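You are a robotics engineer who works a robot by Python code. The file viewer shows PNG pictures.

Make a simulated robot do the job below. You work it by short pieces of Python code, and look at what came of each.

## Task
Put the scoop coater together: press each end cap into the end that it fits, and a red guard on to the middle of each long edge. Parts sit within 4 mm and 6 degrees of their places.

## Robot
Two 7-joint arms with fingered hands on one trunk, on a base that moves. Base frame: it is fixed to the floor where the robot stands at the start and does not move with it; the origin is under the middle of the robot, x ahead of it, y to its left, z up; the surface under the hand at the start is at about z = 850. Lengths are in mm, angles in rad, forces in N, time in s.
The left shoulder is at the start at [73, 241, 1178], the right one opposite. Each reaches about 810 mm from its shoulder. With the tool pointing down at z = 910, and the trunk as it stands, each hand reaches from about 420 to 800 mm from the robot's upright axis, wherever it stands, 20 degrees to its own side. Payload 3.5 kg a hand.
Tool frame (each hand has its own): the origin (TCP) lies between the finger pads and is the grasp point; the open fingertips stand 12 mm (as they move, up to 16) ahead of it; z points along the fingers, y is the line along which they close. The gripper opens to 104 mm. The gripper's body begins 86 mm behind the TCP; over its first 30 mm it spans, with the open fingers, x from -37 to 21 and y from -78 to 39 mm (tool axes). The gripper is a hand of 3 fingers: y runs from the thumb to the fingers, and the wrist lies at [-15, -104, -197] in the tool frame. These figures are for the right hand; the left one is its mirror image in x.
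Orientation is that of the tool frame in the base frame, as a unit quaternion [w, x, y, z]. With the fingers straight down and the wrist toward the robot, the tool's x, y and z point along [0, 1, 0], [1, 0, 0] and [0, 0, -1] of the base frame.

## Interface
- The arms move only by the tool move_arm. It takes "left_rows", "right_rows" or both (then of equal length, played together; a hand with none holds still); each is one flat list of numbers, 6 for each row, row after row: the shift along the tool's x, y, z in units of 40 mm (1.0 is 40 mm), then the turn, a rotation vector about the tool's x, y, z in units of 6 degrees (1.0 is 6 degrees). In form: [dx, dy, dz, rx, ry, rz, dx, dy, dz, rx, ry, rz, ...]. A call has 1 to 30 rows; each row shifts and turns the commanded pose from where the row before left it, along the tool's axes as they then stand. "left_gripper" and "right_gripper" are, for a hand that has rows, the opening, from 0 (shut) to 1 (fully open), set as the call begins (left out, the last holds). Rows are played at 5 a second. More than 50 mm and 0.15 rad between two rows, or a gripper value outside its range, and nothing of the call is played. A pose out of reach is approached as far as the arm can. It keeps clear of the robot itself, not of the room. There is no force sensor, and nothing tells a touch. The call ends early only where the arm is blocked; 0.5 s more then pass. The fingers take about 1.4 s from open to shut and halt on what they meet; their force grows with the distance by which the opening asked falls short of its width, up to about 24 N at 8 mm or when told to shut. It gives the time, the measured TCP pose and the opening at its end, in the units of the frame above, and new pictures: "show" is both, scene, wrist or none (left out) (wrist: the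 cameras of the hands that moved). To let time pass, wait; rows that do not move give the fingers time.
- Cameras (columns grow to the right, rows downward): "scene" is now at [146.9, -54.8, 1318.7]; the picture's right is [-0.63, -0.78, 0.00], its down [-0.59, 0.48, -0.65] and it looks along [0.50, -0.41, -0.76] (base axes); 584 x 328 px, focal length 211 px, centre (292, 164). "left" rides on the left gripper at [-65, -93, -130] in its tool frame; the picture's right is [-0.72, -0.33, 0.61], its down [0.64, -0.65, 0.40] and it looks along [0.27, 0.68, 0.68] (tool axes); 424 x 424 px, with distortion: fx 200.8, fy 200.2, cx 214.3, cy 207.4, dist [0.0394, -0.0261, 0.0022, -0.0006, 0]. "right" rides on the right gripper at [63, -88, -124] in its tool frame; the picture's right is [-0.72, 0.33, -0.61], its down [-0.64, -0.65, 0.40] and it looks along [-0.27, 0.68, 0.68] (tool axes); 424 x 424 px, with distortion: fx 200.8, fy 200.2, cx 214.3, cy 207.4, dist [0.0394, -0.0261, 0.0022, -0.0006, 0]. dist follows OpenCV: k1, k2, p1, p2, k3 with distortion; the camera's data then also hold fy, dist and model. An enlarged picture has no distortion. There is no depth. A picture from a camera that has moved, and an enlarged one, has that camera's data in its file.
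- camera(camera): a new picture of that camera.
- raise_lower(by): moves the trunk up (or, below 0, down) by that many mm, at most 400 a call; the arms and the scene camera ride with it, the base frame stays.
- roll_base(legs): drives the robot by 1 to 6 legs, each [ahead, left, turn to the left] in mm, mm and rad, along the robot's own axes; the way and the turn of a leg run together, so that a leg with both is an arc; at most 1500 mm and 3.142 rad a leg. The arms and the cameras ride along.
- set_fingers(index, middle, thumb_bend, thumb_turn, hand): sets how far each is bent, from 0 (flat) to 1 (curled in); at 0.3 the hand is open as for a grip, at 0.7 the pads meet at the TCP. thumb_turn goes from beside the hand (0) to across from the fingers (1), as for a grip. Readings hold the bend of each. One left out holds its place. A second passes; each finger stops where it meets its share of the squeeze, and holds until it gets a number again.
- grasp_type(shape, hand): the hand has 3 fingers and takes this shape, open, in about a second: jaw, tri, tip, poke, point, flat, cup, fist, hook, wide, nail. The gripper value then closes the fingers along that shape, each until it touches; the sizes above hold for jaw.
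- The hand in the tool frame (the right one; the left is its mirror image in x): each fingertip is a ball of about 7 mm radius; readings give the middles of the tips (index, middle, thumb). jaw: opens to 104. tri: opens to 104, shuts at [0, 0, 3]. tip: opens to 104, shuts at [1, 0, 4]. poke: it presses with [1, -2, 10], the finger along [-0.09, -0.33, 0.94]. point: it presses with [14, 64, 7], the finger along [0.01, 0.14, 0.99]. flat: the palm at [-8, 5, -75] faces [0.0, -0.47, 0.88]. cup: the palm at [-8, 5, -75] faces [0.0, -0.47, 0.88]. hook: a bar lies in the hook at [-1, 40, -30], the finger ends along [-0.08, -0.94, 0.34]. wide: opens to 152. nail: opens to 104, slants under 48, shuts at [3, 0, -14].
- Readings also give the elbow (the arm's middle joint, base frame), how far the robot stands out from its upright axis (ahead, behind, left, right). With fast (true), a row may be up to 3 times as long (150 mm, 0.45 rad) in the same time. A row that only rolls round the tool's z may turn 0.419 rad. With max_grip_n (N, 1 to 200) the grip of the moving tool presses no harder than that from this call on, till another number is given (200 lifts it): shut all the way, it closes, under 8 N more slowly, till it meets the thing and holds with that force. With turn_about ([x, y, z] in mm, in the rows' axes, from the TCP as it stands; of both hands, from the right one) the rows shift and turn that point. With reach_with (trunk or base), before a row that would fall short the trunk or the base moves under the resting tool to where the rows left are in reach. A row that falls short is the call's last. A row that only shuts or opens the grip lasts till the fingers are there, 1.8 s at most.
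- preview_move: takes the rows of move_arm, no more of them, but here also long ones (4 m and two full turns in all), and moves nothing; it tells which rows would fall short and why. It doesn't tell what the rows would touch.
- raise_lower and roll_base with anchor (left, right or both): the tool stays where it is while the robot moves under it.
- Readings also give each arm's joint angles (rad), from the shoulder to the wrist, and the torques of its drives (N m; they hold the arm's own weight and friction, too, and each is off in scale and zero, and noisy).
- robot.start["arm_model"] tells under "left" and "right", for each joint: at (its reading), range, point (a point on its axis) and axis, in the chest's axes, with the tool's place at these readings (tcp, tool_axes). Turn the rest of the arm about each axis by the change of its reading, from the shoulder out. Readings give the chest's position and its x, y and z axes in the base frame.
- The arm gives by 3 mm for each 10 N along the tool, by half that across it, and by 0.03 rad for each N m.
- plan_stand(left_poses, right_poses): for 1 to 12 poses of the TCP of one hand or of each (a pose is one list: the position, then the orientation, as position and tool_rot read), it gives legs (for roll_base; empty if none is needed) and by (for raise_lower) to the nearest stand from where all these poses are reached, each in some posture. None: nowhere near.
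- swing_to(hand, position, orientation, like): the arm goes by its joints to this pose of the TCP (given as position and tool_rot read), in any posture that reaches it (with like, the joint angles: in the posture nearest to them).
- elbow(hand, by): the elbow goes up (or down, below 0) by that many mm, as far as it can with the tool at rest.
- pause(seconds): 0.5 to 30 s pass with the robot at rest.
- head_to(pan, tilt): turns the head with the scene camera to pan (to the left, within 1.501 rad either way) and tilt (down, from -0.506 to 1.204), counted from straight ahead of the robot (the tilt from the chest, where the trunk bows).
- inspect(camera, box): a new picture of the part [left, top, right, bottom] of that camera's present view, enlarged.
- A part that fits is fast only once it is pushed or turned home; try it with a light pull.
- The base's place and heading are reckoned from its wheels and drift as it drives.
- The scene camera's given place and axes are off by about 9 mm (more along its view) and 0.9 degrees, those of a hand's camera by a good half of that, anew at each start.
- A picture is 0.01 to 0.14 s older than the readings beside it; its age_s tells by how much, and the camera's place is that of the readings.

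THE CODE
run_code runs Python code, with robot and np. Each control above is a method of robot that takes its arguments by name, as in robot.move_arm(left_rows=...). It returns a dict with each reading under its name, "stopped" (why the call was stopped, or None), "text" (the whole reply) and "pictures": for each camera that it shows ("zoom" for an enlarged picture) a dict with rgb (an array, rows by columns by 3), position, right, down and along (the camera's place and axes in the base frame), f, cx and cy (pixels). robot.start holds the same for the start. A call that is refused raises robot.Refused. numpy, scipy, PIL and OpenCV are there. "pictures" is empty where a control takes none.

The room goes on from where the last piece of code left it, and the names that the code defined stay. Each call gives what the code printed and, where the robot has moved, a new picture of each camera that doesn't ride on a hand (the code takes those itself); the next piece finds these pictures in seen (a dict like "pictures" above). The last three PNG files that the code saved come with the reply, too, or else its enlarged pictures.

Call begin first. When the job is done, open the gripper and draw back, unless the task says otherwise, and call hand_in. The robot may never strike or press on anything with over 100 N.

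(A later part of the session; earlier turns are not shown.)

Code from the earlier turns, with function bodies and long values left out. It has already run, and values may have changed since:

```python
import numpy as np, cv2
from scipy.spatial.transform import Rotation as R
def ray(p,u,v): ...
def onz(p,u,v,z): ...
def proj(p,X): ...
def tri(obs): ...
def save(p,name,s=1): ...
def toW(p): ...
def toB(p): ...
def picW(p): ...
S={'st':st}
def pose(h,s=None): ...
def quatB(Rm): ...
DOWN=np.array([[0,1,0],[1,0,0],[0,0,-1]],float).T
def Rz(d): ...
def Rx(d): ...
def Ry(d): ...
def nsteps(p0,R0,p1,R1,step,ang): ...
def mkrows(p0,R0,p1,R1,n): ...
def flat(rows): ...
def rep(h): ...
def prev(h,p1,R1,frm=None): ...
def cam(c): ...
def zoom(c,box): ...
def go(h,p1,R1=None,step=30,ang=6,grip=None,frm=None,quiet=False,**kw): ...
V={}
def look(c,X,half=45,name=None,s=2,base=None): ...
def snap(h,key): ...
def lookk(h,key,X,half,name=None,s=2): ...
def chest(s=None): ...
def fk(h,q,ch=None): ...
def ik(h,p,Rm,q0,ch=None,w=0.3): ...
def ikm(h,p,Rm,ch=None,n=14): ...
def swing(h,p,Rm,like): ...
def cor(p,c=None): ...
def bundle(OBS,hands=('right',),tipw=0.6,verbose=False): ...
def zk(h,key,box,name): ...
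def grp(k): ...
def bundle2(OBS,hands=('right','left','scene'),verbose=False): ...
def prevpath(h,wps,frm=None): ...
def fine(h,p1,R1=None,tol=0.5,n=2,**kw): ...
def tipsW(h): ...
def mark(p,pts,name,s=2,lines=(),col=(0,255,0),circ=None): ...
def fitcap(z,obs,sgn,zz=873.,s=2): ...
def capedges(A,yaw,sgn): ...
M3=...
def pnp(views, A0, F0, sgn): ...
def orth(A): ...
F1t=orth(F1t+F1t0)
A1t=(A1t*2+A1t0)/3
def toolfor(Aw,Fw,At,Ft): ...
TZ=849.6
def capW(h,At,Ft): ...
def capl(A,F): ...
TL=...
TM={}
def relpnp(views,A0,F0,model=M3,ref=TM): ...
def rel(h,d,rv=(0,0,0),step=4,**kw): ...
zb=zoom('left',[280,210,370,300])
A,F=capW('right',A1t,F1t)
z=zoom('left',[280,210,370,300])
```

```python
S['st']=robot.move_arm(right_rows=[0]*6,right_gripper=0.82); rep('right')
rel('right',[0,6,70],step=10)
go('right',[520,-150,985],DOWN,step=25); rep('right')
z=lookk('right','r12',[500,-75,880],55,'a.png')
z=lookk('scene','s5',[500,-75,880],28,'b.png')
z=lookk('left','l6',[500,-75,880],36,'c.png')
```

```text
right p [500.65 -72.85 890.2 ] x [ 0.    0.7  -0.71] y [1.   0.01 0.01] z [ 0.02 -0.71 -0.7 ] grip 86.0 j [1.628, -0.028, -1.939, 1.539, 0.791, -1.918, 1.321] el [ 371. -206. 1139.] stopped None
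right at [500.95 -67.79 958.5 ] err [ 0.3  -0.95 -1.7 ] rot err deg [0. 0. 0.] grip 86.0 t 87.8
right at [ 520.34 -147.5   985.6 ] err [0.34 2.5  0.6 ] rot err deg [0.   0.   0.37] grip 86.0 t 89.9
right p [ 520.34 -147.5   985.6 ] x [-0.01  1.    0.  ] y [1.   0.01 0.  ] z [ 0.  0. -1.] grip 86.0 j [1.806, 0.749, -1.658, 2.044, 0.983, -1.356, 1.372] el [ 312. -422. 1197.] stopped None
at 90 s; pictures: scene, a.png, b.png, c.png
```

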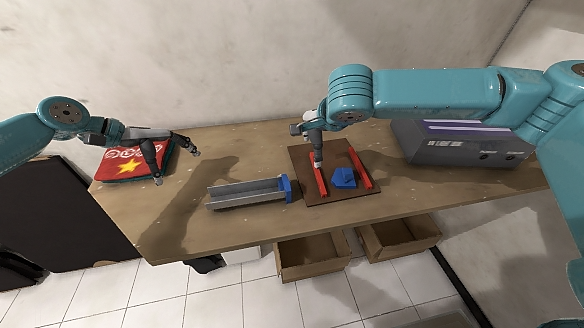

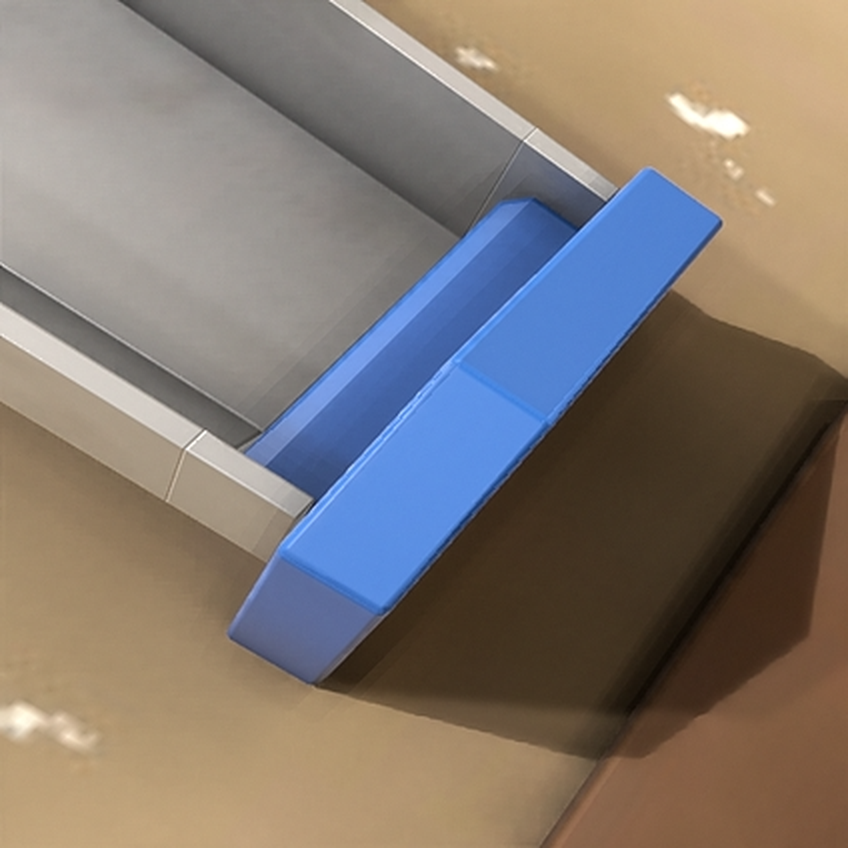

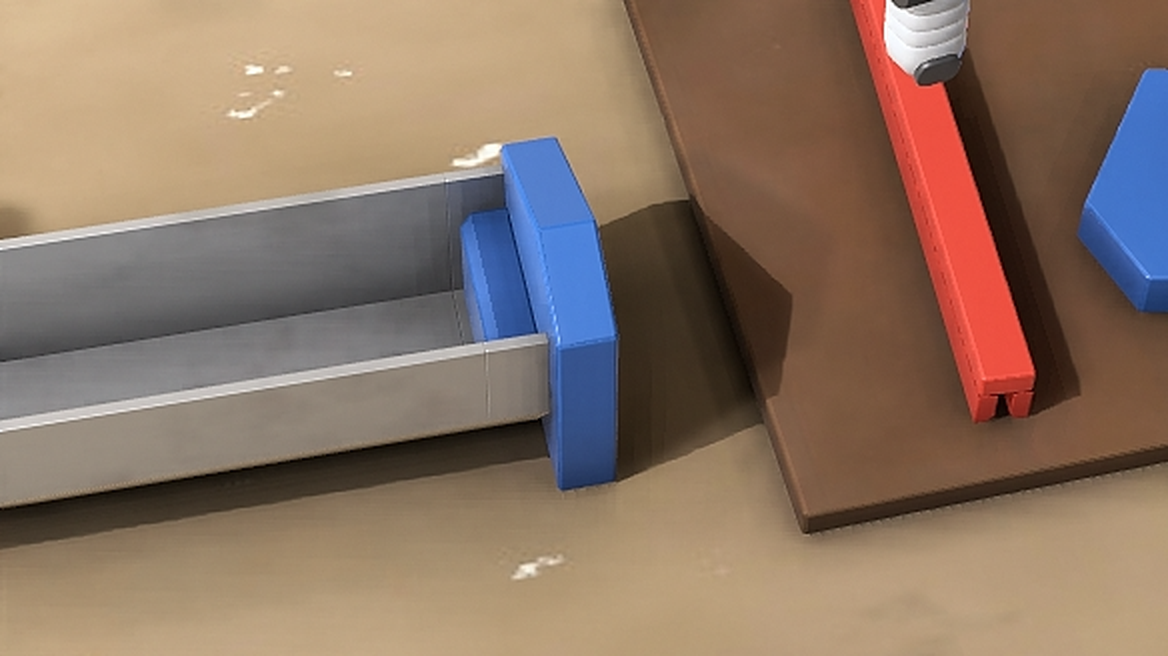

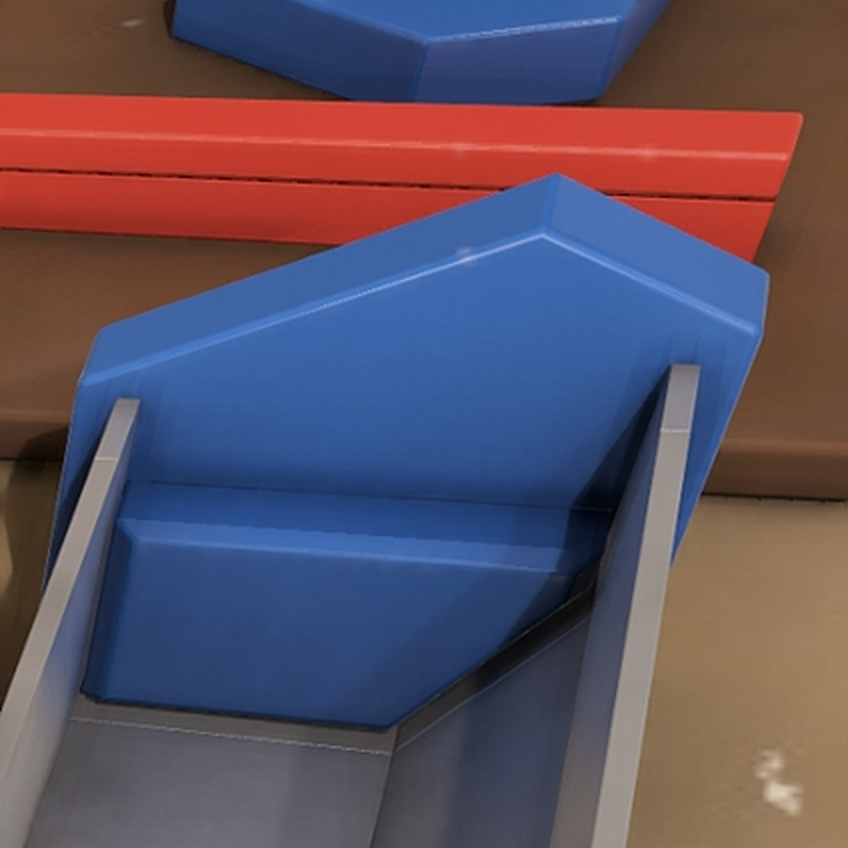

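```python
Robs=Rz(40)@Rx(25)@DOWN
go('right',[600,-360,965],Robs,step=25); rep('right')
z=lookk('right','r13',[513,-245,872],48,'a.png')
A2=np.array([474.0,-274.3,873.]); yaw2=-11.5
u2=Rz(yaw2)@[1,0,0]; up2=Rz(yaw2)@[0,1,0]
mark(z,[],'a.png',lines=capedges(A2,yaw2,1))
pin2=A2+34.3*u2+34*up2; pin2[2]=869.5
Rp2=Rz(yaw2)@Rx(-45)@DOWN; tcp2=pin2-3.5*Rp2[:,2]; print(tcp2)
prevpath('left',[([560,120,1010],Rx(-30)@DOWN),(tcp2+[0,30,120],Rp2),(tcp2+[0,0,30],Rp2),(tcp2,Rp2),(tcp2+[0,0,120],Rp2),([520,50,1010],DOWN),([501,150,965],Rx(45)@DOWN),([501,145,888],Rx(45)@DOWN)])
```

```text
right at [ 598.17 -363.49  965.1 ] err [-1.83 -3.49  0.1 ] rot err deg [ 0.05 -0.28 -0.31] grip 86.0 t 92.7
right p [ 598.17 -363.49  965.1 ] x [-0.58  0.7   0.42] y [0.77 0.64 0.  ] z [-0.27  0.33 -0.91] grip 86.0 j [1.569, 0.749, -1.354, 0.569, 2.175, -1.424, -0.806] el [ 313. -425. 1152.] stopped None
[ 514.88 -245.4   871.97]
25 every row is in reach
left fingertips at the last pose, as now bent (base frame): [[524.0, -97.0, 882.0], [529.0, -85.0, 893.0], [412.0, -63.0, 887.0]]
at 93 s; pictures: scene, a.png
```

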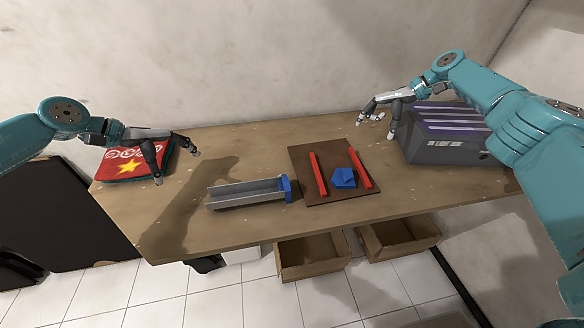

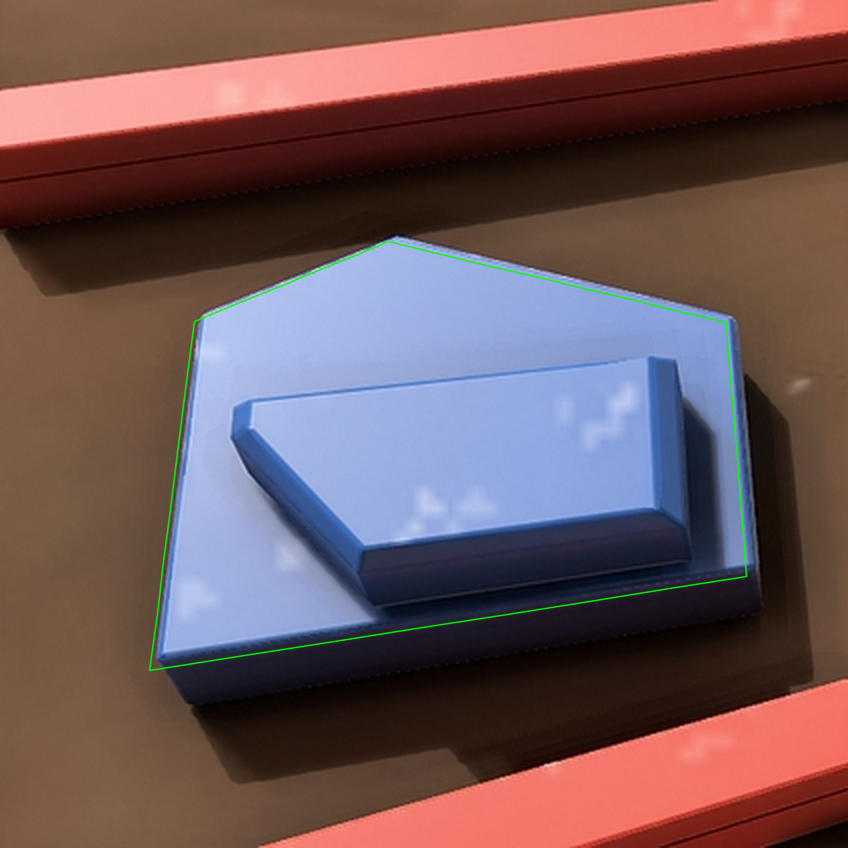

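```python
go('left',[560,170,1010],Rz(-20)@Rx(-30)@DOWN,step=25)
S['st']=robot.grasp_type(shape='tip',hand='left')
go('left',tcp2+[0,30,120],Rp2,step=30,grip=0.82); rep('left')
go('left',tcp2+[0,0,60],Rp2,step=15)
go('left',tcp2+[0,0,30],Rp2,step=10); rep('left'); print(tipsW('left'),pin2)
z=lookk('left','l7',pin2+[0,0,10],70); mark(z,list(tipsW('left')),'a.png',lines=capedges(A2,yaw2,1))
z=lookk('right','r14',pin2+[0,0,15],60); mark(z,list(tipsW('left')),'b.png',lines=capedges(A2,yaw2,1))
z=lookk('scene','tmp',pin2+[0,60,30],45); mark(z,list(tipsW('left')),'c.png',lines=capedges(A2,yaw2,1))
```

```text
left at [ 561.88  170.54 1011.9 ] err [1.88 0.54 1.9 ] rot err deg [ 0.02 -0.18  0.36] grip 103.3 t 93.9
left at [ 511.62 -214.36  990.7 ] err [-3.26  1.04 -1.27] rot err deg [ 0.38  0.41 -0.24] grip 85.7 t 98.0
left p [ 511.62 -214.36  990.7 ] x [ 0.14  0.7  -0.7 ] y [ 0.98 -0.2  -0.01] z [-0.15 -0.69 -0.71] grip 85.7 j [1.51, 0.033, -1.501, 1.457, 0.813, -0.773, 1.709] el [ 368.  224. 1118.] stopped None
left at [ 514.88 -245.69  931.6 ] err [-0.   -0.3  -0.37] rot err deg [-0.19 -0.07  0.14] grip 85.7 t 99.4
left at [ 514.87 -246.42  902.4 ] err [-0.02 -1.02  0.43] rot err deg [-0.19 -0.07  0.14] grip 85.7 t 100.5
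left p [ 514.87 -246.42  902.4 ] x [ 0.14  0.69 -0.71] y [ 0.98 -0.2   0.  ] z [-0.14 -0.7  -0.71] grip 85.7 j [1.332, -0.101, -1.564, 1.201, 0.646, -0.606, 1.709] el [ 350.  182. 1066.] stopped None
[[ 563.15 -258.44  899.95]
 [ 518.21 -206.69  929.07]
 [ 465.66 -238.56  899.77]] [ 514.39 -247.82  869.5 ]
at 101 s; pictures: scene, a.png, b.png, c.png
```

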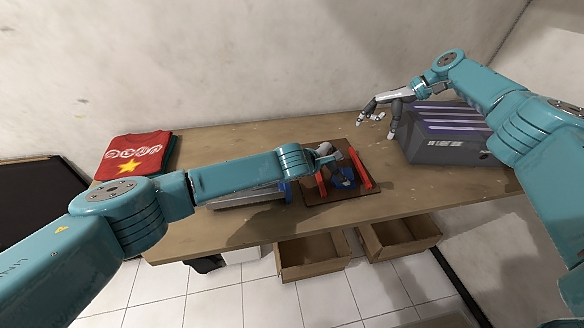

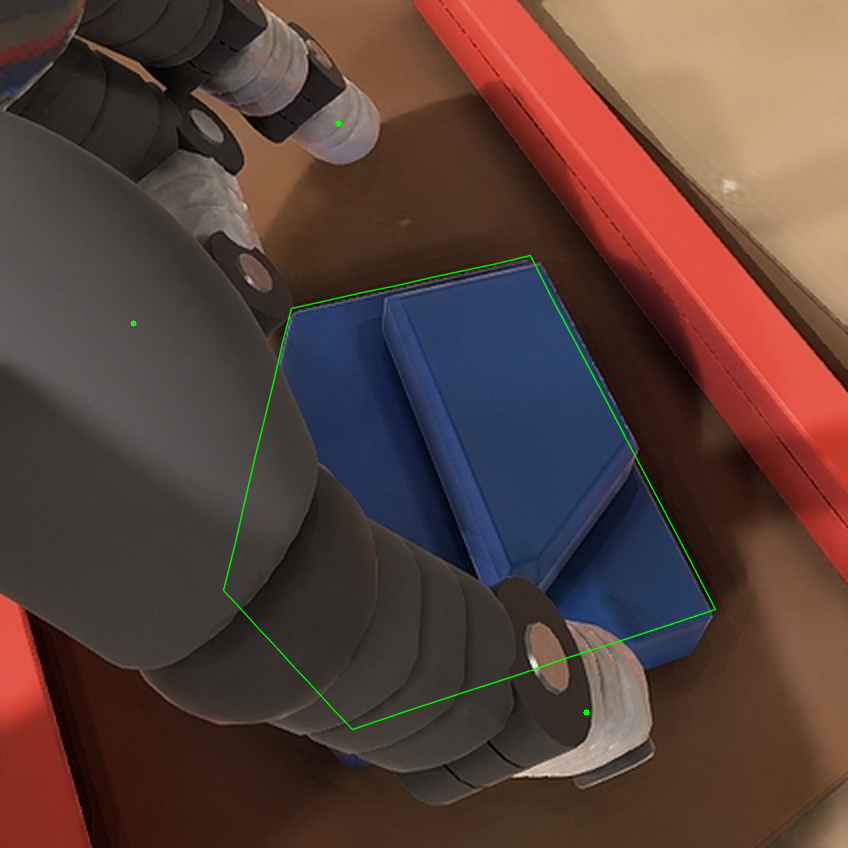

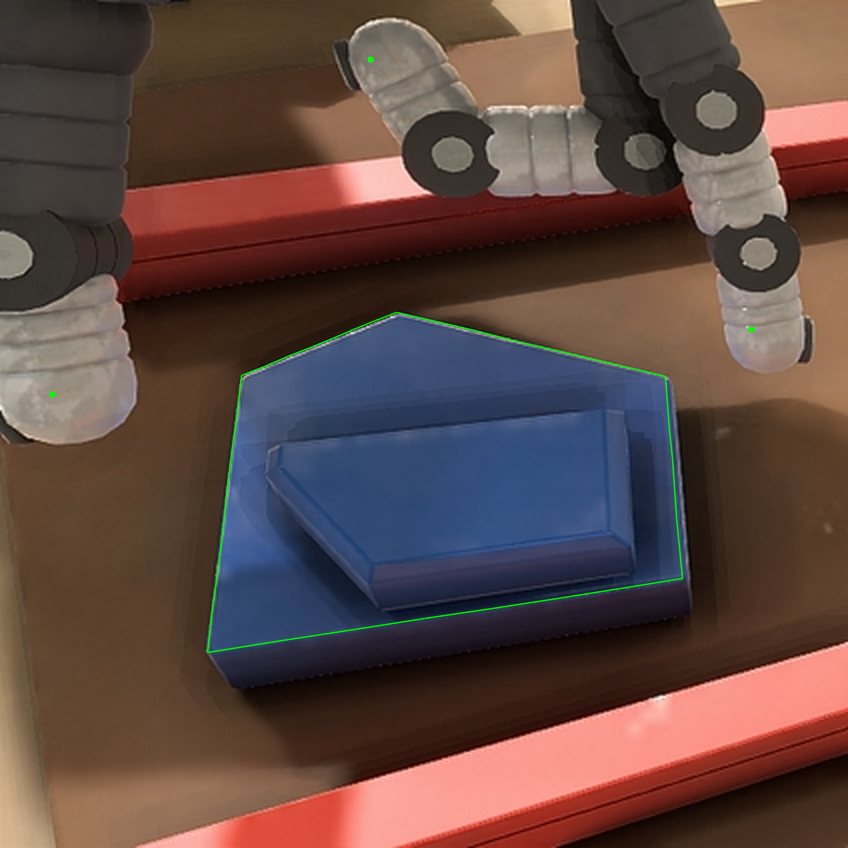

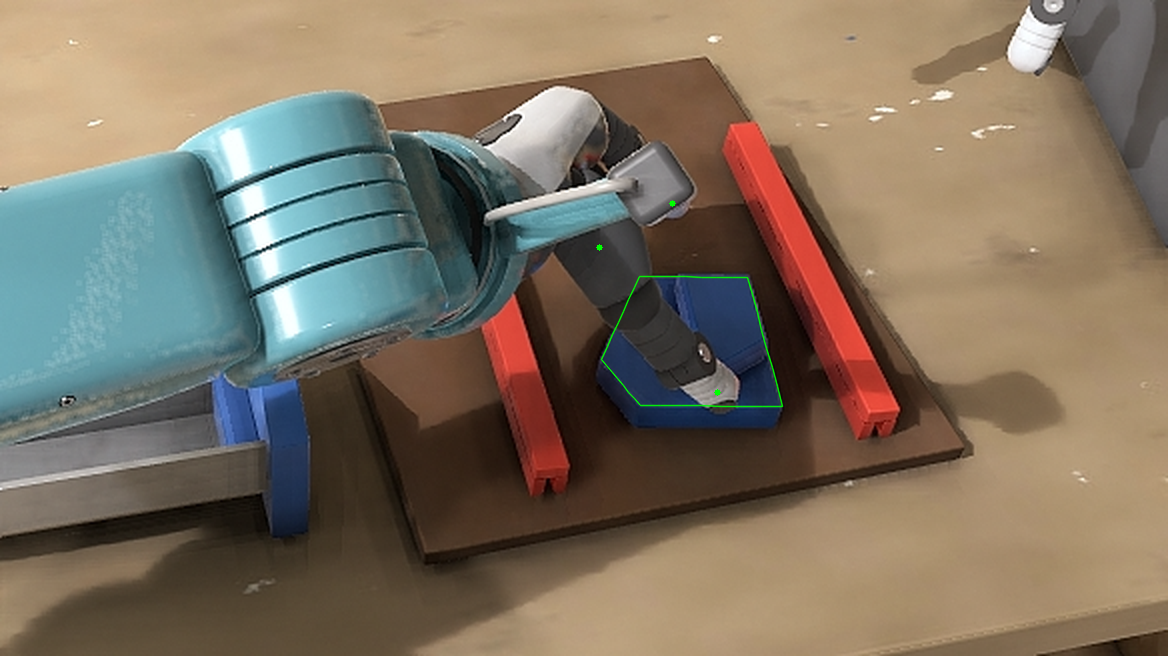

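```python
rel('left',[-1,1.5,-30],step=6); print(tipsW('left'))
z=lookk('left','l8',pin2,70); mark(z,list(tipsW('left')),'a.png',lines=capedges(A2,yaw2,1))
z=lookk('right','r15',pin2+[0,0,5],60); mark(z,list(tipsW('left')),'b.png',lines=capedges(A2,yaw2,1))
z=lookk('scene','tmp',pin2+[0,20,10],28); mark(z,list(tipsW('left')),'c.png',lines=capedges(A2,yaw2,1))
```

```text
left at [ 516.2  -245.23  872.5 ] err [ 2.34 -0.31  0.1 ] rot err deg [0. 0. 0.] grip 85.7 t 102.1
[[ 564.49 -257.25  870.05]
 [ 519.55 -205.5   899.17]
 [ 466.99 -237.37  869.87]]
at 102 s; pictures: scene, a.png, b.png, c.png
```

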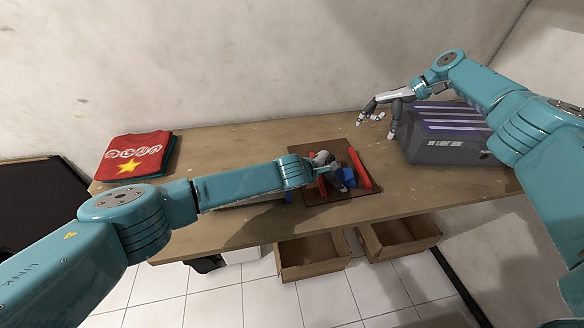

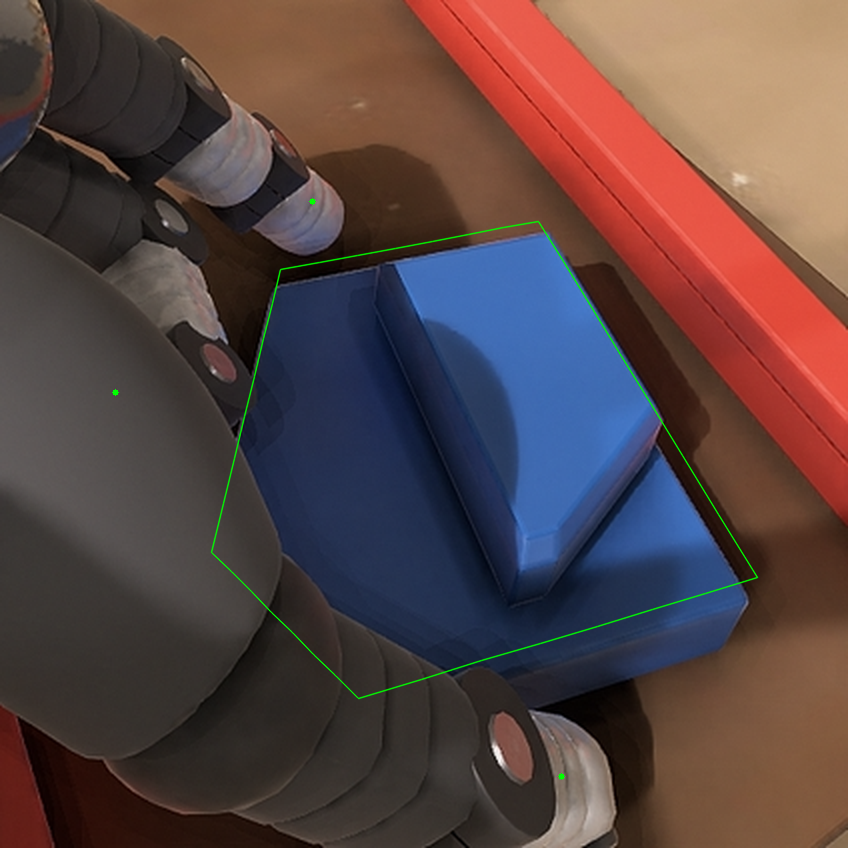

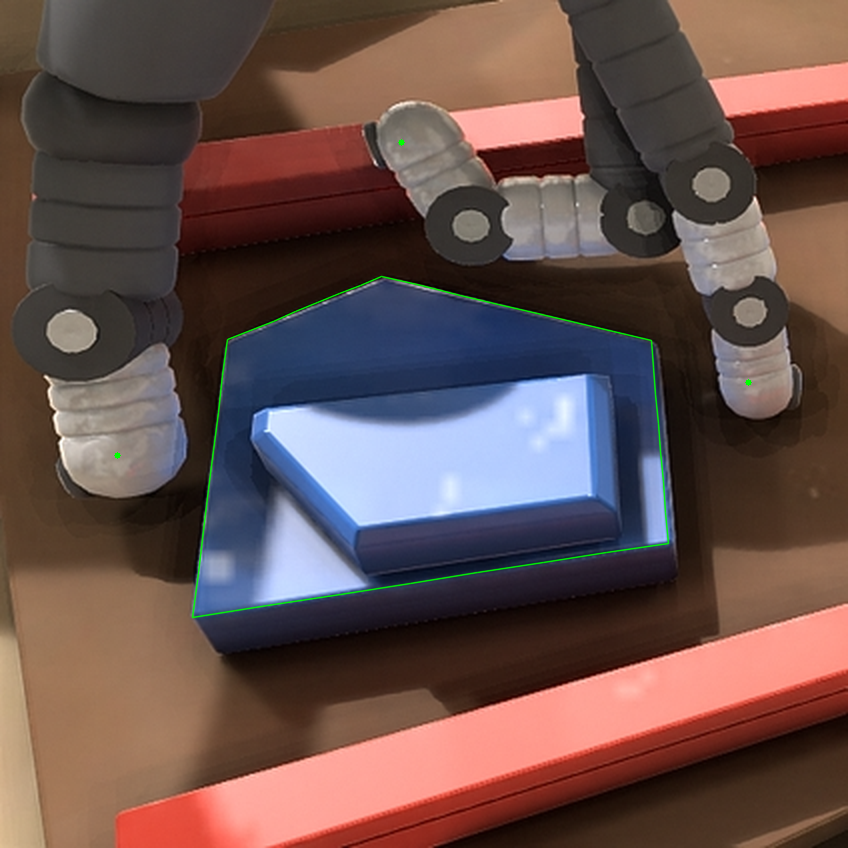

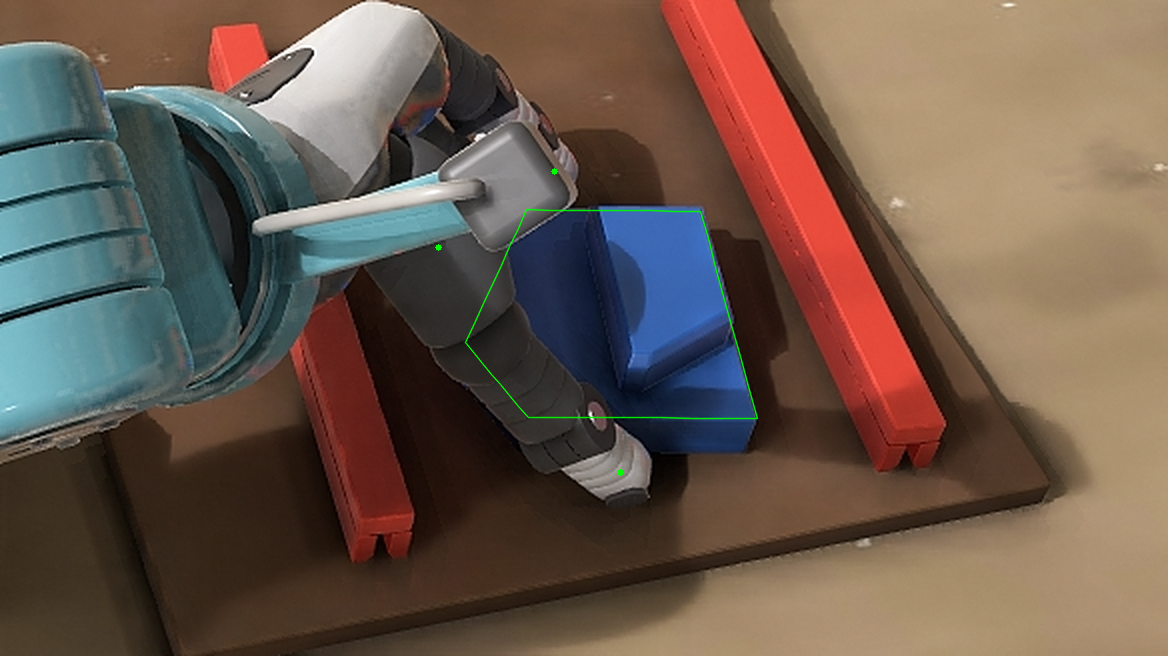

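```python
F2=np.array([u2,up2,[0,0,1]]).T
def pnp_t(z,obs,A0,F0):
    q=cor(z); Aa=np.zeros((3,3)); b=np.zeros(3)
    for k,(u,v) in obs.items():
        o,d=ray(q,u/2,v/2); Mm=np.eye(3)-np.outer(d,d); Aa+=Mm; b+=Mm@(o-F0@np.array(M3[k]))
    A=np.linalg.solve(Aa,b); print('shift',A-A0,[round(float(np.linalg.norm(np.cross(A+F0@np.array(M3[k])-ray(q,u/2,v/2)[0],ray(q,u/2,v/2)[1]))),2) for k,(u,v) in obs.items()]); return A
Al=pnp_t(V['l8'],dict(A=(749,598),Ab=(722,656),C=(277,287),Qb=(510,606),Qnt=(525,532),Qft=(398,264),Pfb=(546,233)),A2,F2)
print([F2.T@(t-Al) for t in tipsW('left')])
print(tri([(cor(V['r15']),122/2,445/2),(cor(V['tmp']),616/2,468/2)]))
```

```text
shift [-0.95  1.15 -2.87] [0.08, 1.29, 0.26, 0.37, 0.74, 0.48, 0.34]
[array([86.44, 33.81, -0.07]), array([32.08, 75.56, 29.05]), array([-13.06,  33.86,  -0.26])]
(array([ 467.89, -236.31,  870.94]), [0.15828716110945532, 0.15828716110950833])
at 102 s; pictures: none, as the robot has not moved
```

```python
rel('left',[-1.5,0.5,-2.6],step=2); print(tipsW('left'))
S['st']=robot.move_arm(left_rows=[0]*6,left_gripper=0.3,max_grip_n=18); rep('left'); print(tipsW('left'),S['st']['left_fingertips'])
z=lookk('right','r16',pin2+[0,0,5],60); mark(z,list(tipsW('left')),'a.png',lines=capedges(A2,yaw2,1))
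p0,R0=pose('left')
rel('left',[0,0,15],step=4); print(S['st']['left_fingertips'])
z=lookk('left','l9',pin2+[0,0,15],70); save(z,'b.png',2)
z=lookk('right','r17',pin2+[0,0,15],60); save(z,'c.png',2)
```

```text
left at [ 513.04 -246.18  870.9 ] err [-1.66 -1.45  1.  ] rot err deg [-0.11  0.04 -0.11] grip 85.7 t 102.6
[[ 561.3  -258.3   868.44]
 [ 516.49 -206.42  897.5 ]
 [ 463.85 -238.23  868.29]]
left p [ 513.2  -245.62  870.6 ] x [ 0.14  0.69 -0.71] y [ 0.98 -0.2  -0.  ] z [-0.14 -0.7  -0.7 ] grip 65.2 j [1.288, -0.11, -1.607, 1.148, 0.597, -0.539, 1.738] el [ 339.  180. 1054.] stopped None
[[ 552.34 -256.96  868.76]
 [ 518.85 -202.33  901.77]
 [ 474.38 -240.87  868.24]] [[-1.1, 40.6, 3.7], [8.4, -3.0, -52.9], [-0.4, -39.0, 3.8]]
left at [ 512.78 -245.22  884.2 ] err [-0.42  0.4  -1.4 ] rot err deg [ 0.11 -0.1  -0.03] grip 65.2 t 105.1
[[-1.1, 40.6, 3.7], [9.4, -2.6, -57.8], [-0.1, -38.8, 3.1]]
at 105 s; pictures: scene, a.png, b.png, c.png
```

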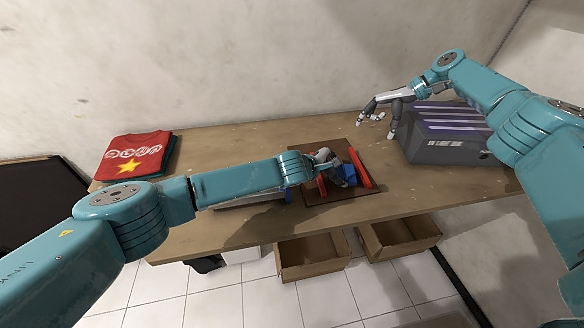

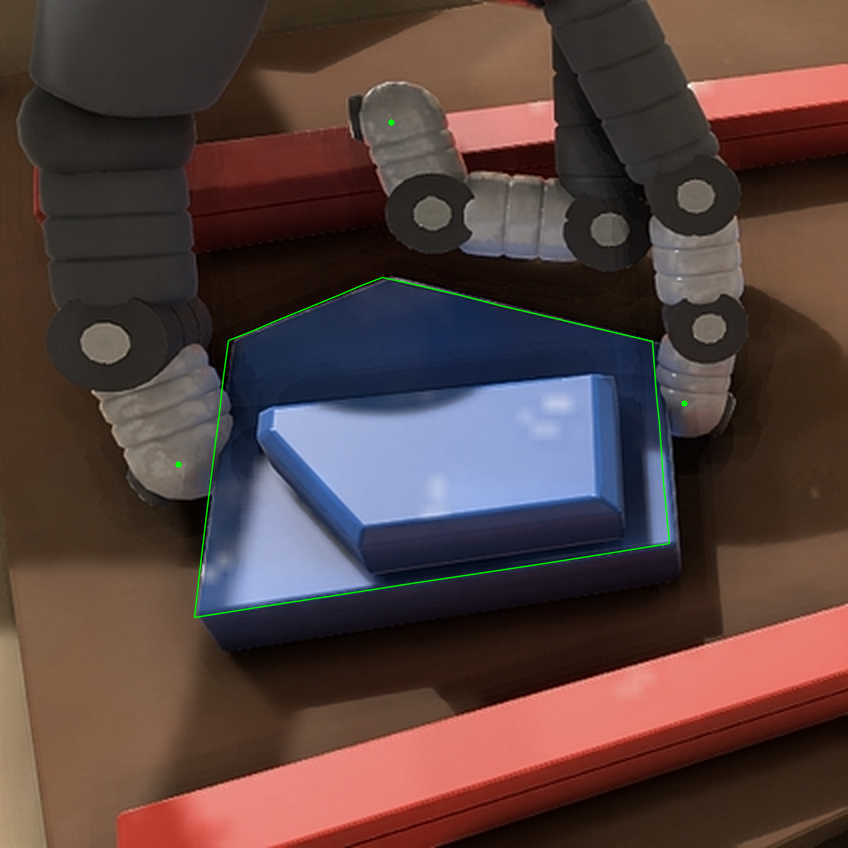

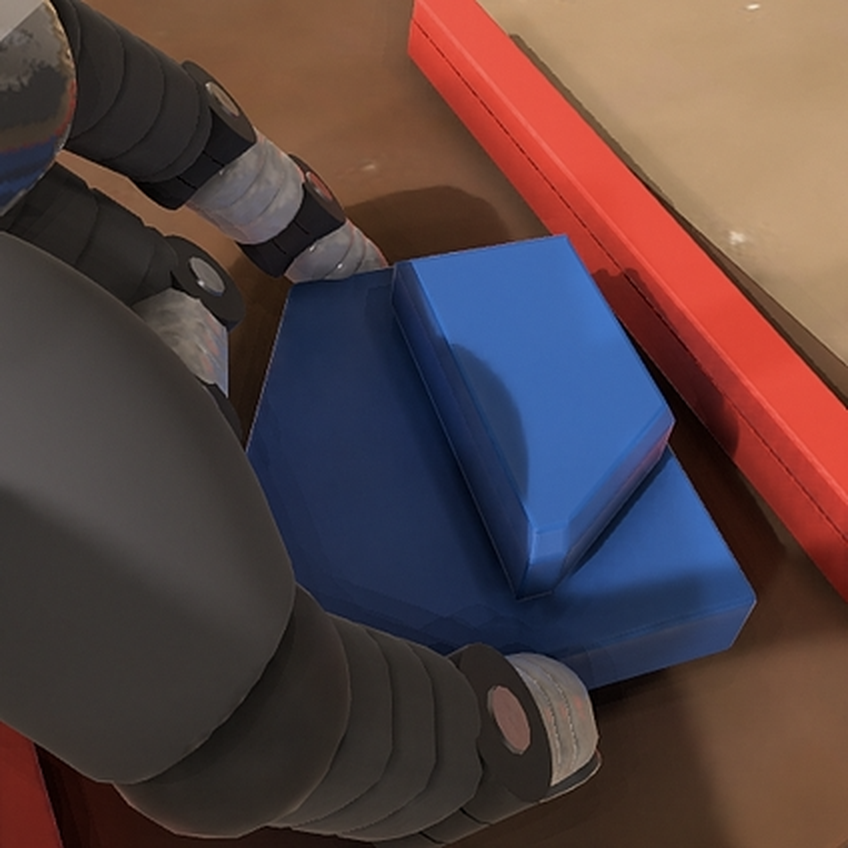

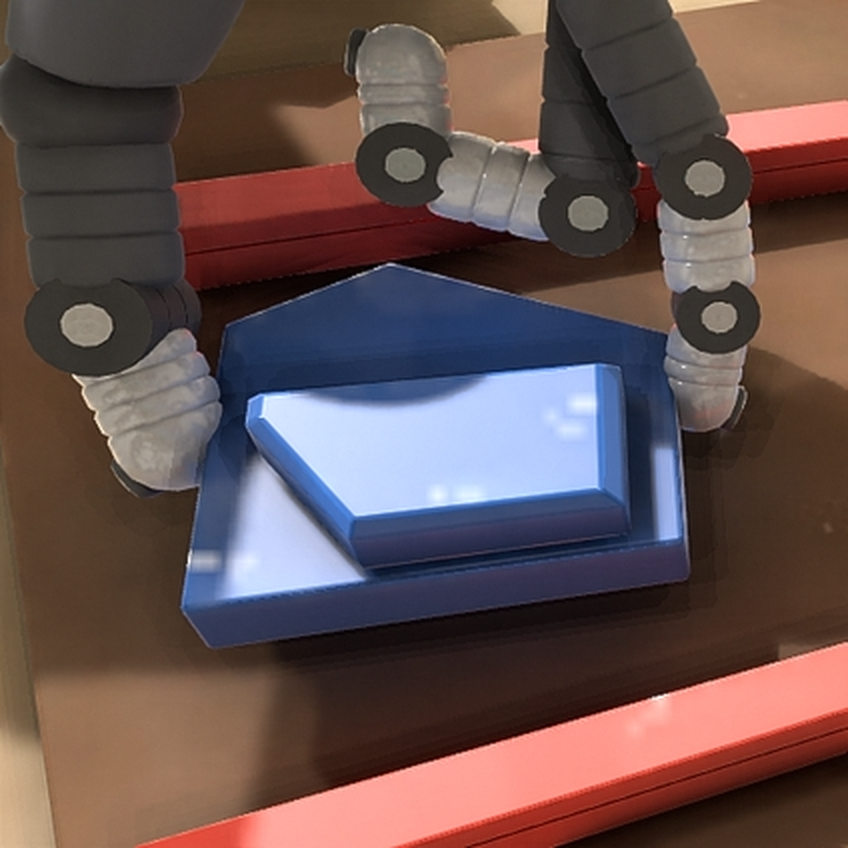

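```python
pt,Rt=V['l9']['tcp'],V['l9']['R']
ol=dict(A=(756,599),Ab=(730,650),C=(291,284),Qb=(518,598),Qnt=(534,528),Qft=(409,262),Pfb=(566,236),Pnb=(670,413))
Aw,Fw=relpnp([(V['l9'],ol),(V['r17'],dict(A=(182,607),B=(684,539),D=(391,264),E=(224,327),C=(668,335),Ab=(207,648),Qft=(597,365),Pfb=(601,489),Pnb=(358,517)))],A2+[0,0,14],F2)
Aw=pnp_t(V['l9'],ol,Aw,Fw)
A2t=Rt.T@(Aw-pt); F2t=orth(Rt.T@Fw); print(A2t,F2t)
print('tips in cap frame',[F2t.T@(np.array(t)-A2t) for t in S['st']['left_fingertips']])
FT2=np.array([[1,0,0],[0,0,1],[0,-1,0]],float).T
AT2=np.array([501.3-34.3,129.5+12+9,TZ])
pp2,Rput2=toolfor(AT2,FT2,A2t,F2t); print(pp2,Rput2)
rel('left',[0,0,105],step=15)
go('left',[520,50,1010],DOWN,step=25,ang=4); rep('left')
go('left',pp2+[0,5,80],Rput2,step=25,ang=5); rep('left')
go('left',pp2+[0,0,40],Rput2,step=10); rep('left')
z=lookk('left','tmp',pose('left')[0],80); A,F=capW('left',A2t,F2t); mark(z,[],'a.png',lines=capl(A,F)+TL)
```

```text
rms 0.4547486608777761 shift [-0.1  -0.09 -0.75] rot [ 0.01 -0.18 -0.96] cams [[-0.83 -1.24 -0.62  0.25  0.02 -0.4 ]
 [-0.67  1.43  0.22  0.07  0.02  0.14]]
shift [-1.17 -0.2  -2.14] [0.32, 0.44, 0.4, 0.79, 0.56, 0.2, 0.23, 1.29]
[-25.79 -33.47  26.1 ] [[-0.01  0.7  -0.71]
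 [ 1.    0.02 -0.  ]
 [ 0.01 -0.71 -0.7 ]]
tips in cap frame [array([73.42, 34.68, -1.96]), array([29.35, 84.96, 33.93]), array([-5.99, 34.32, -2.07])]
[499.77 150.55 886.92] [[-0.01  1.    0.01]
 [ 0.71  0.    0.7 ]
 [ 0.7   0.02 -0.71]]
left at [ 513.33 -245.69  990.9 ] err [ 0.54 -0.48  1.7 ] rot err deg [0. 0. 0.] grip 65.2 t 107.0
left at [ 520.44   51.37 1009.3 ] err [ 0.44  1.37 -0.7 ] rot err deg [ 0.09 -0.07 -0.14] grip 65.1 t 109.9
left p [ 520.44   51.37 1009.3 ] x [0. 1. 0.] y [ 1. -0.  0.] z [ 0.  0. -1.] grip 65.1 j [1.869, 0.421, -1.662, 1.888, 1.045, -1.449, 1.52] el [ 356.  339. 1221.] stopped None
left at [501.01 153.53 969.8 ] err [ 1.24 -2.02  2.88] rot err deg [ 0.58  0.11 -0.07] grip 65.1 t 112.1
left p [501.01 153.53 969.8 ] x [-0.01  0.7   0.71] y [1.   0.   0.02] z [ 0.01  0.71 -0.7 ] grip 65.1 j [1.983, 0.19, -2.056, 1.864, 1.033, -1.822, 1.391] el [ 366.  272. 1242.] stopped None
left at [499.91 151.47 925.8 ] err [ 0.14  0.93 -1.12] rot err deg [-0.44 -0.14 -0.22] grip 65.1 t 113.6
left p [499.91 151.47 925.8 ] x [-0.01  0.72  0.7 ] y [ 1.   -0.    0.02] z [ 0.02  0.7  -0.72] grip 65.1 j [1.906, 0.161, -2.114, 1.834, 0.976, -1.782, 1.464] el [ 371.  266. 1216.] stopped None
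at 114 s; pictures: scene, a.png
```

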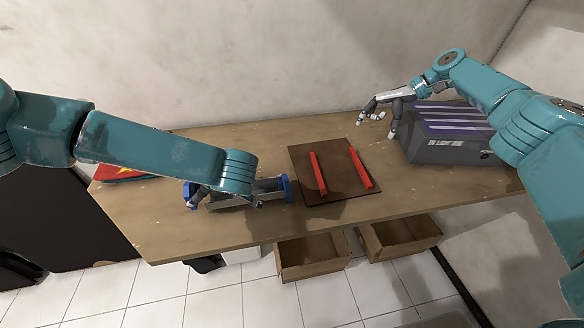

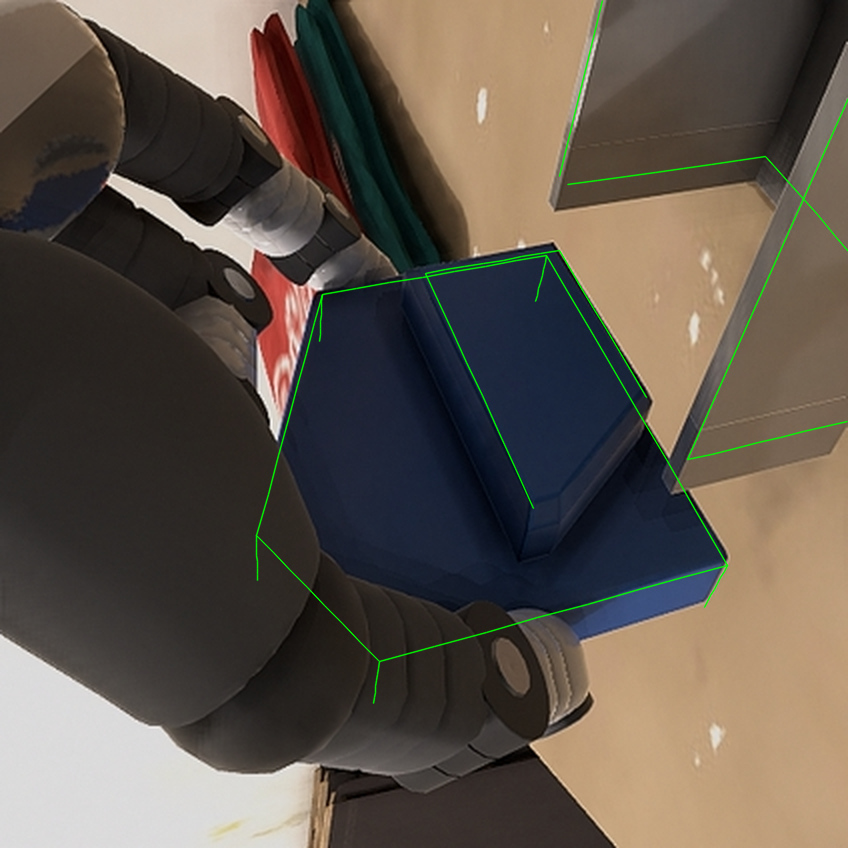

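```python
Robs2=Rz(40)@Rx(38)@DOWN
go('right',[560,-200,965],Robs2,step=25)
go('right',[552,-160,925],Robs2,step=15); rep('right')
rel('left',[0,2,-28],step=6); rep('left')
A,F=capW('left',A2t,F2t); print(A)
z=lookk('left','l10',pose('left')[0]+[0,-10,-10],80); mark(z,[],'a.png')
z=lookk('scene','s6',[500,140,880],28); mark(z,[],'b.png')
z=lookk('right','r18',[500,138,880],36); mark(z,[],'c.png')
```

```text
right at [ 558.93 -196.96  966.3 ] err [-1.07  3.04  1.3 ] rot err deg [0.13 0.25 0.18] grip 86.0 t 115.5
right at [ 552.81 -160.4   924.2 ] err [ 0.81 -0.4  -0.8 ] rot err deg [0.13 0.25 0.18] grip 86.0 t 116.8
right p [ 552.81 -160.4   924.2 ] x [-0.51  0.6   0.62] y [ 0.76  0.65 -0.  ] z [-0.4   0.47 -0.79] grip 86.0 j [1.401, 0.763, -1.403, 1.227, 2.21, -1.0, -0.321] el [ 300. -428. 1108.] stopped None
left at [499.38 153.82 897.6 ] err [-0.53  0.34 -0.4 ] rot err deg [0.06 0.08 0.03] grip 65.1 t 118.2
left p [499.38 153.82 897.6 ] x [-0.01  0.72  0.7 ] y [ 1.   -0.    0.02] z [ 0.01  0.7  -0.72] grip 65.1 j [1.834, 0.145, -2.152, 1.796, 0.923, -1.761, 1.492] el [ 372.  262. 1200.] stopped None
[466.65 153.63 860.25]
at 118 s; pictures: scene, a.png, b.png, c.png
```

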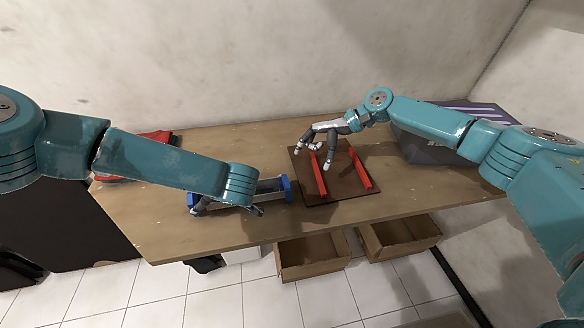

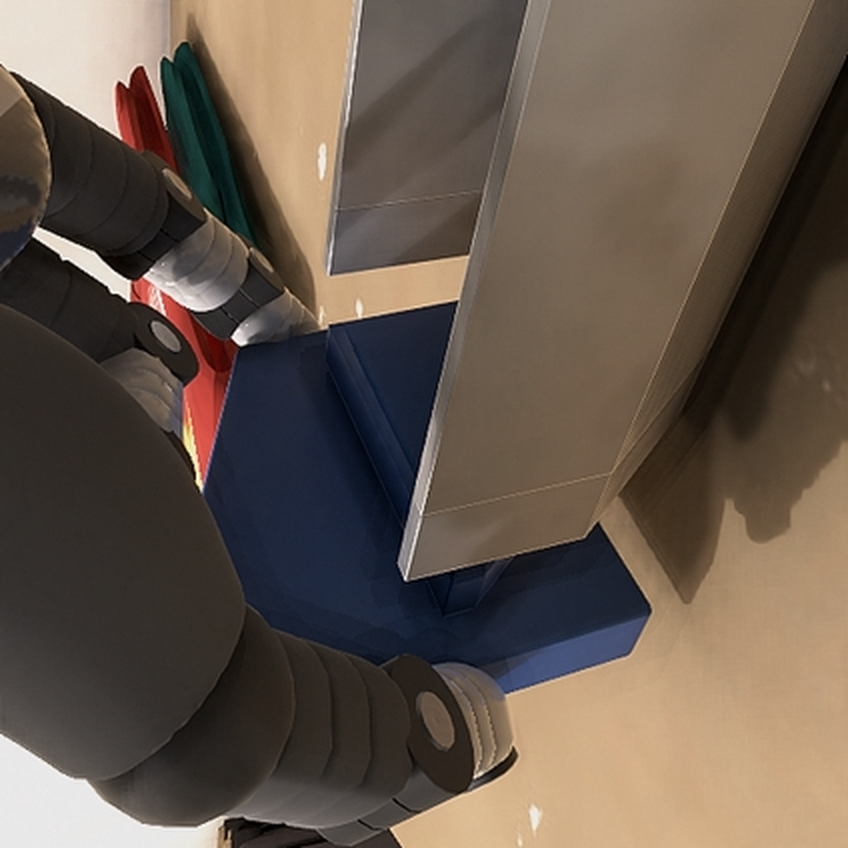

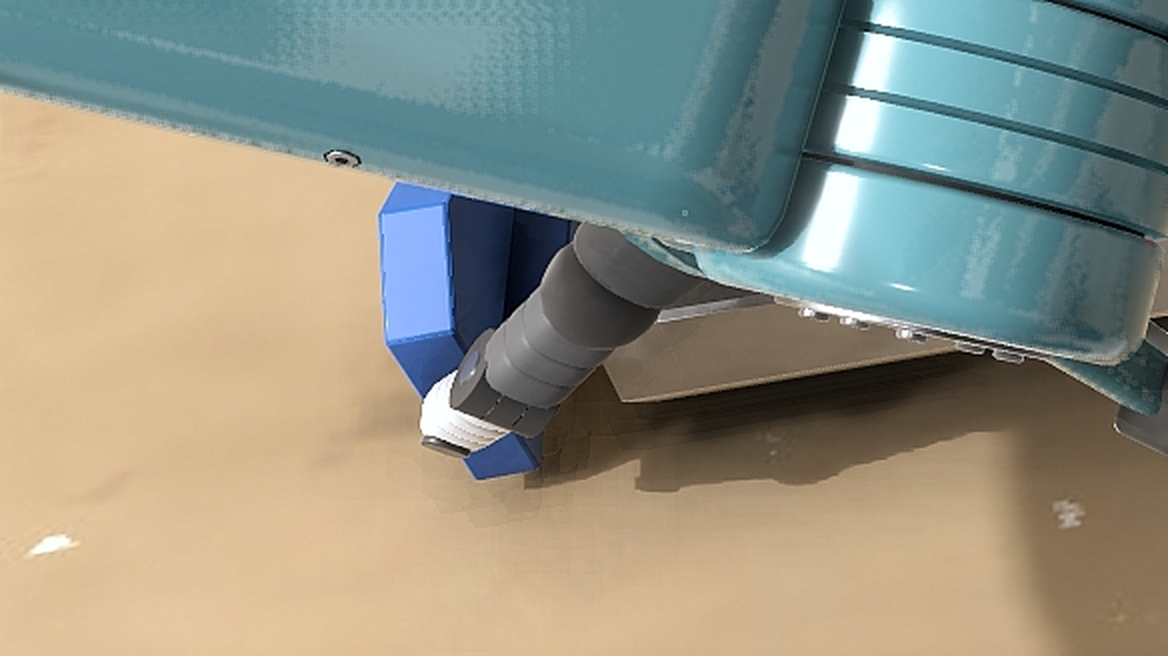

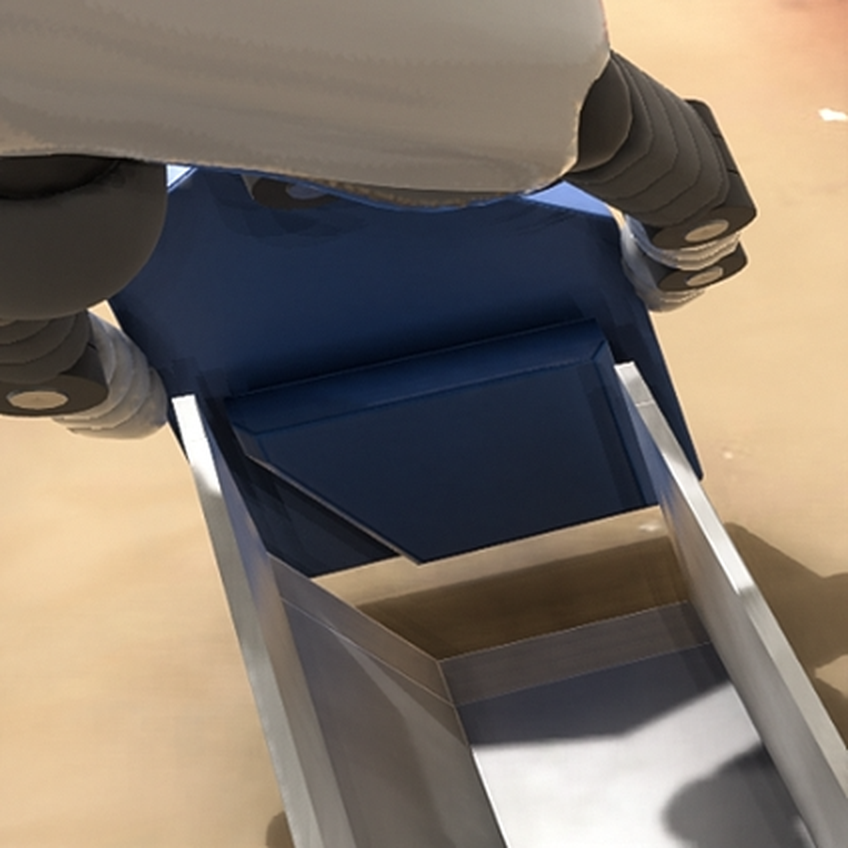

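```python
TM2={k:v+[-0.3,3.7,0] for k,v in TM.items()}
Am,Fm=relpnp([(V['l10'],dict(LNo=(407,580),LNi=(398,567),LKo=(586,537),LFi=(331,275),LFo=(327,268),A=(652,611),Ab=(629,657),C=(238,347),Qb=(444,615),Qft=(342,323))),
 (V['s6'],dict(LKo=(622,402),A=(539,468),Ab=(475,480),D=(446,204),Db=(379,215),E=(453,335),Eb=(385,345))),
 (V['r18'],dict(LNo=(172,398),LNi=(193,394),LFi=(615,365),LFo=(634,362),LSi=(440,660),LFFi=(690,599),LKi=(266,552),Qb=(227,399),Qfb=(595,318),Qft=(592,361),Pnb=(420,563),Pfb=(642,510),Qnt=(261,435),B=(704,479)))],A,F,ref=TM2)
print(Am,Am+Fm@[34.3,0,0],Am+Fm@[34.3,17,12],np.degrees(R.from_matrix(Fm@FT2.T).as_rotvec()))
```

```text
rms 0.3972609073522841 shift [ 2.38 -2.25 -1.56] rot [ 0.11 -1.57  0.1 ] cams [[ 1.51 -1.51  0.62  0.2   0.12 -0.23]
 [-0.25 -0.29  0.57 -0.1  -0.01  0.25]
 [-0.02 -0.86  0.5   0.29 -0.04 -0.07]]
[469.03 151.38 858.69] [503.31 151.33 859.67] [502.81 139.41 876.72] [-0.27 -1.63 -0.09]
at 118 s; pictures: none, as the robot has not moved
```

```python
rel('left',[-1.2,-3,-9.3],(0.2,1.3,0),step=2.5)
rel('left',[0,-4.5,0],step=2)
A,F=capW('left',A2t,F2t); print(A)
z=lookk('left','l11',pose('left')[0]+[0,-10,-10],80); mark(z,[],'a.png')
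z=lookk('scene','s7',[500,140,880],28); mark(z,[],'b.png')
z=lookk('right','r19',[500,138,875],36); mark(z,[],'c.png')
```

```text
left at [497.64 149.52 889.  ] err [-0.54 -1.3   0.7 ] rot err deg [-0.02  0.12  0.04] grip 65.1 t 119.3
left at [498.45 146.11 889.2 ] err [0.81 1.09 0.2 ] rot err deg [0. 0. 0.] grip 65.1 t 120.1
[464.81 146.01 852.67]
at 120 s; pictures: scene, a.png, b.png, c.png
```

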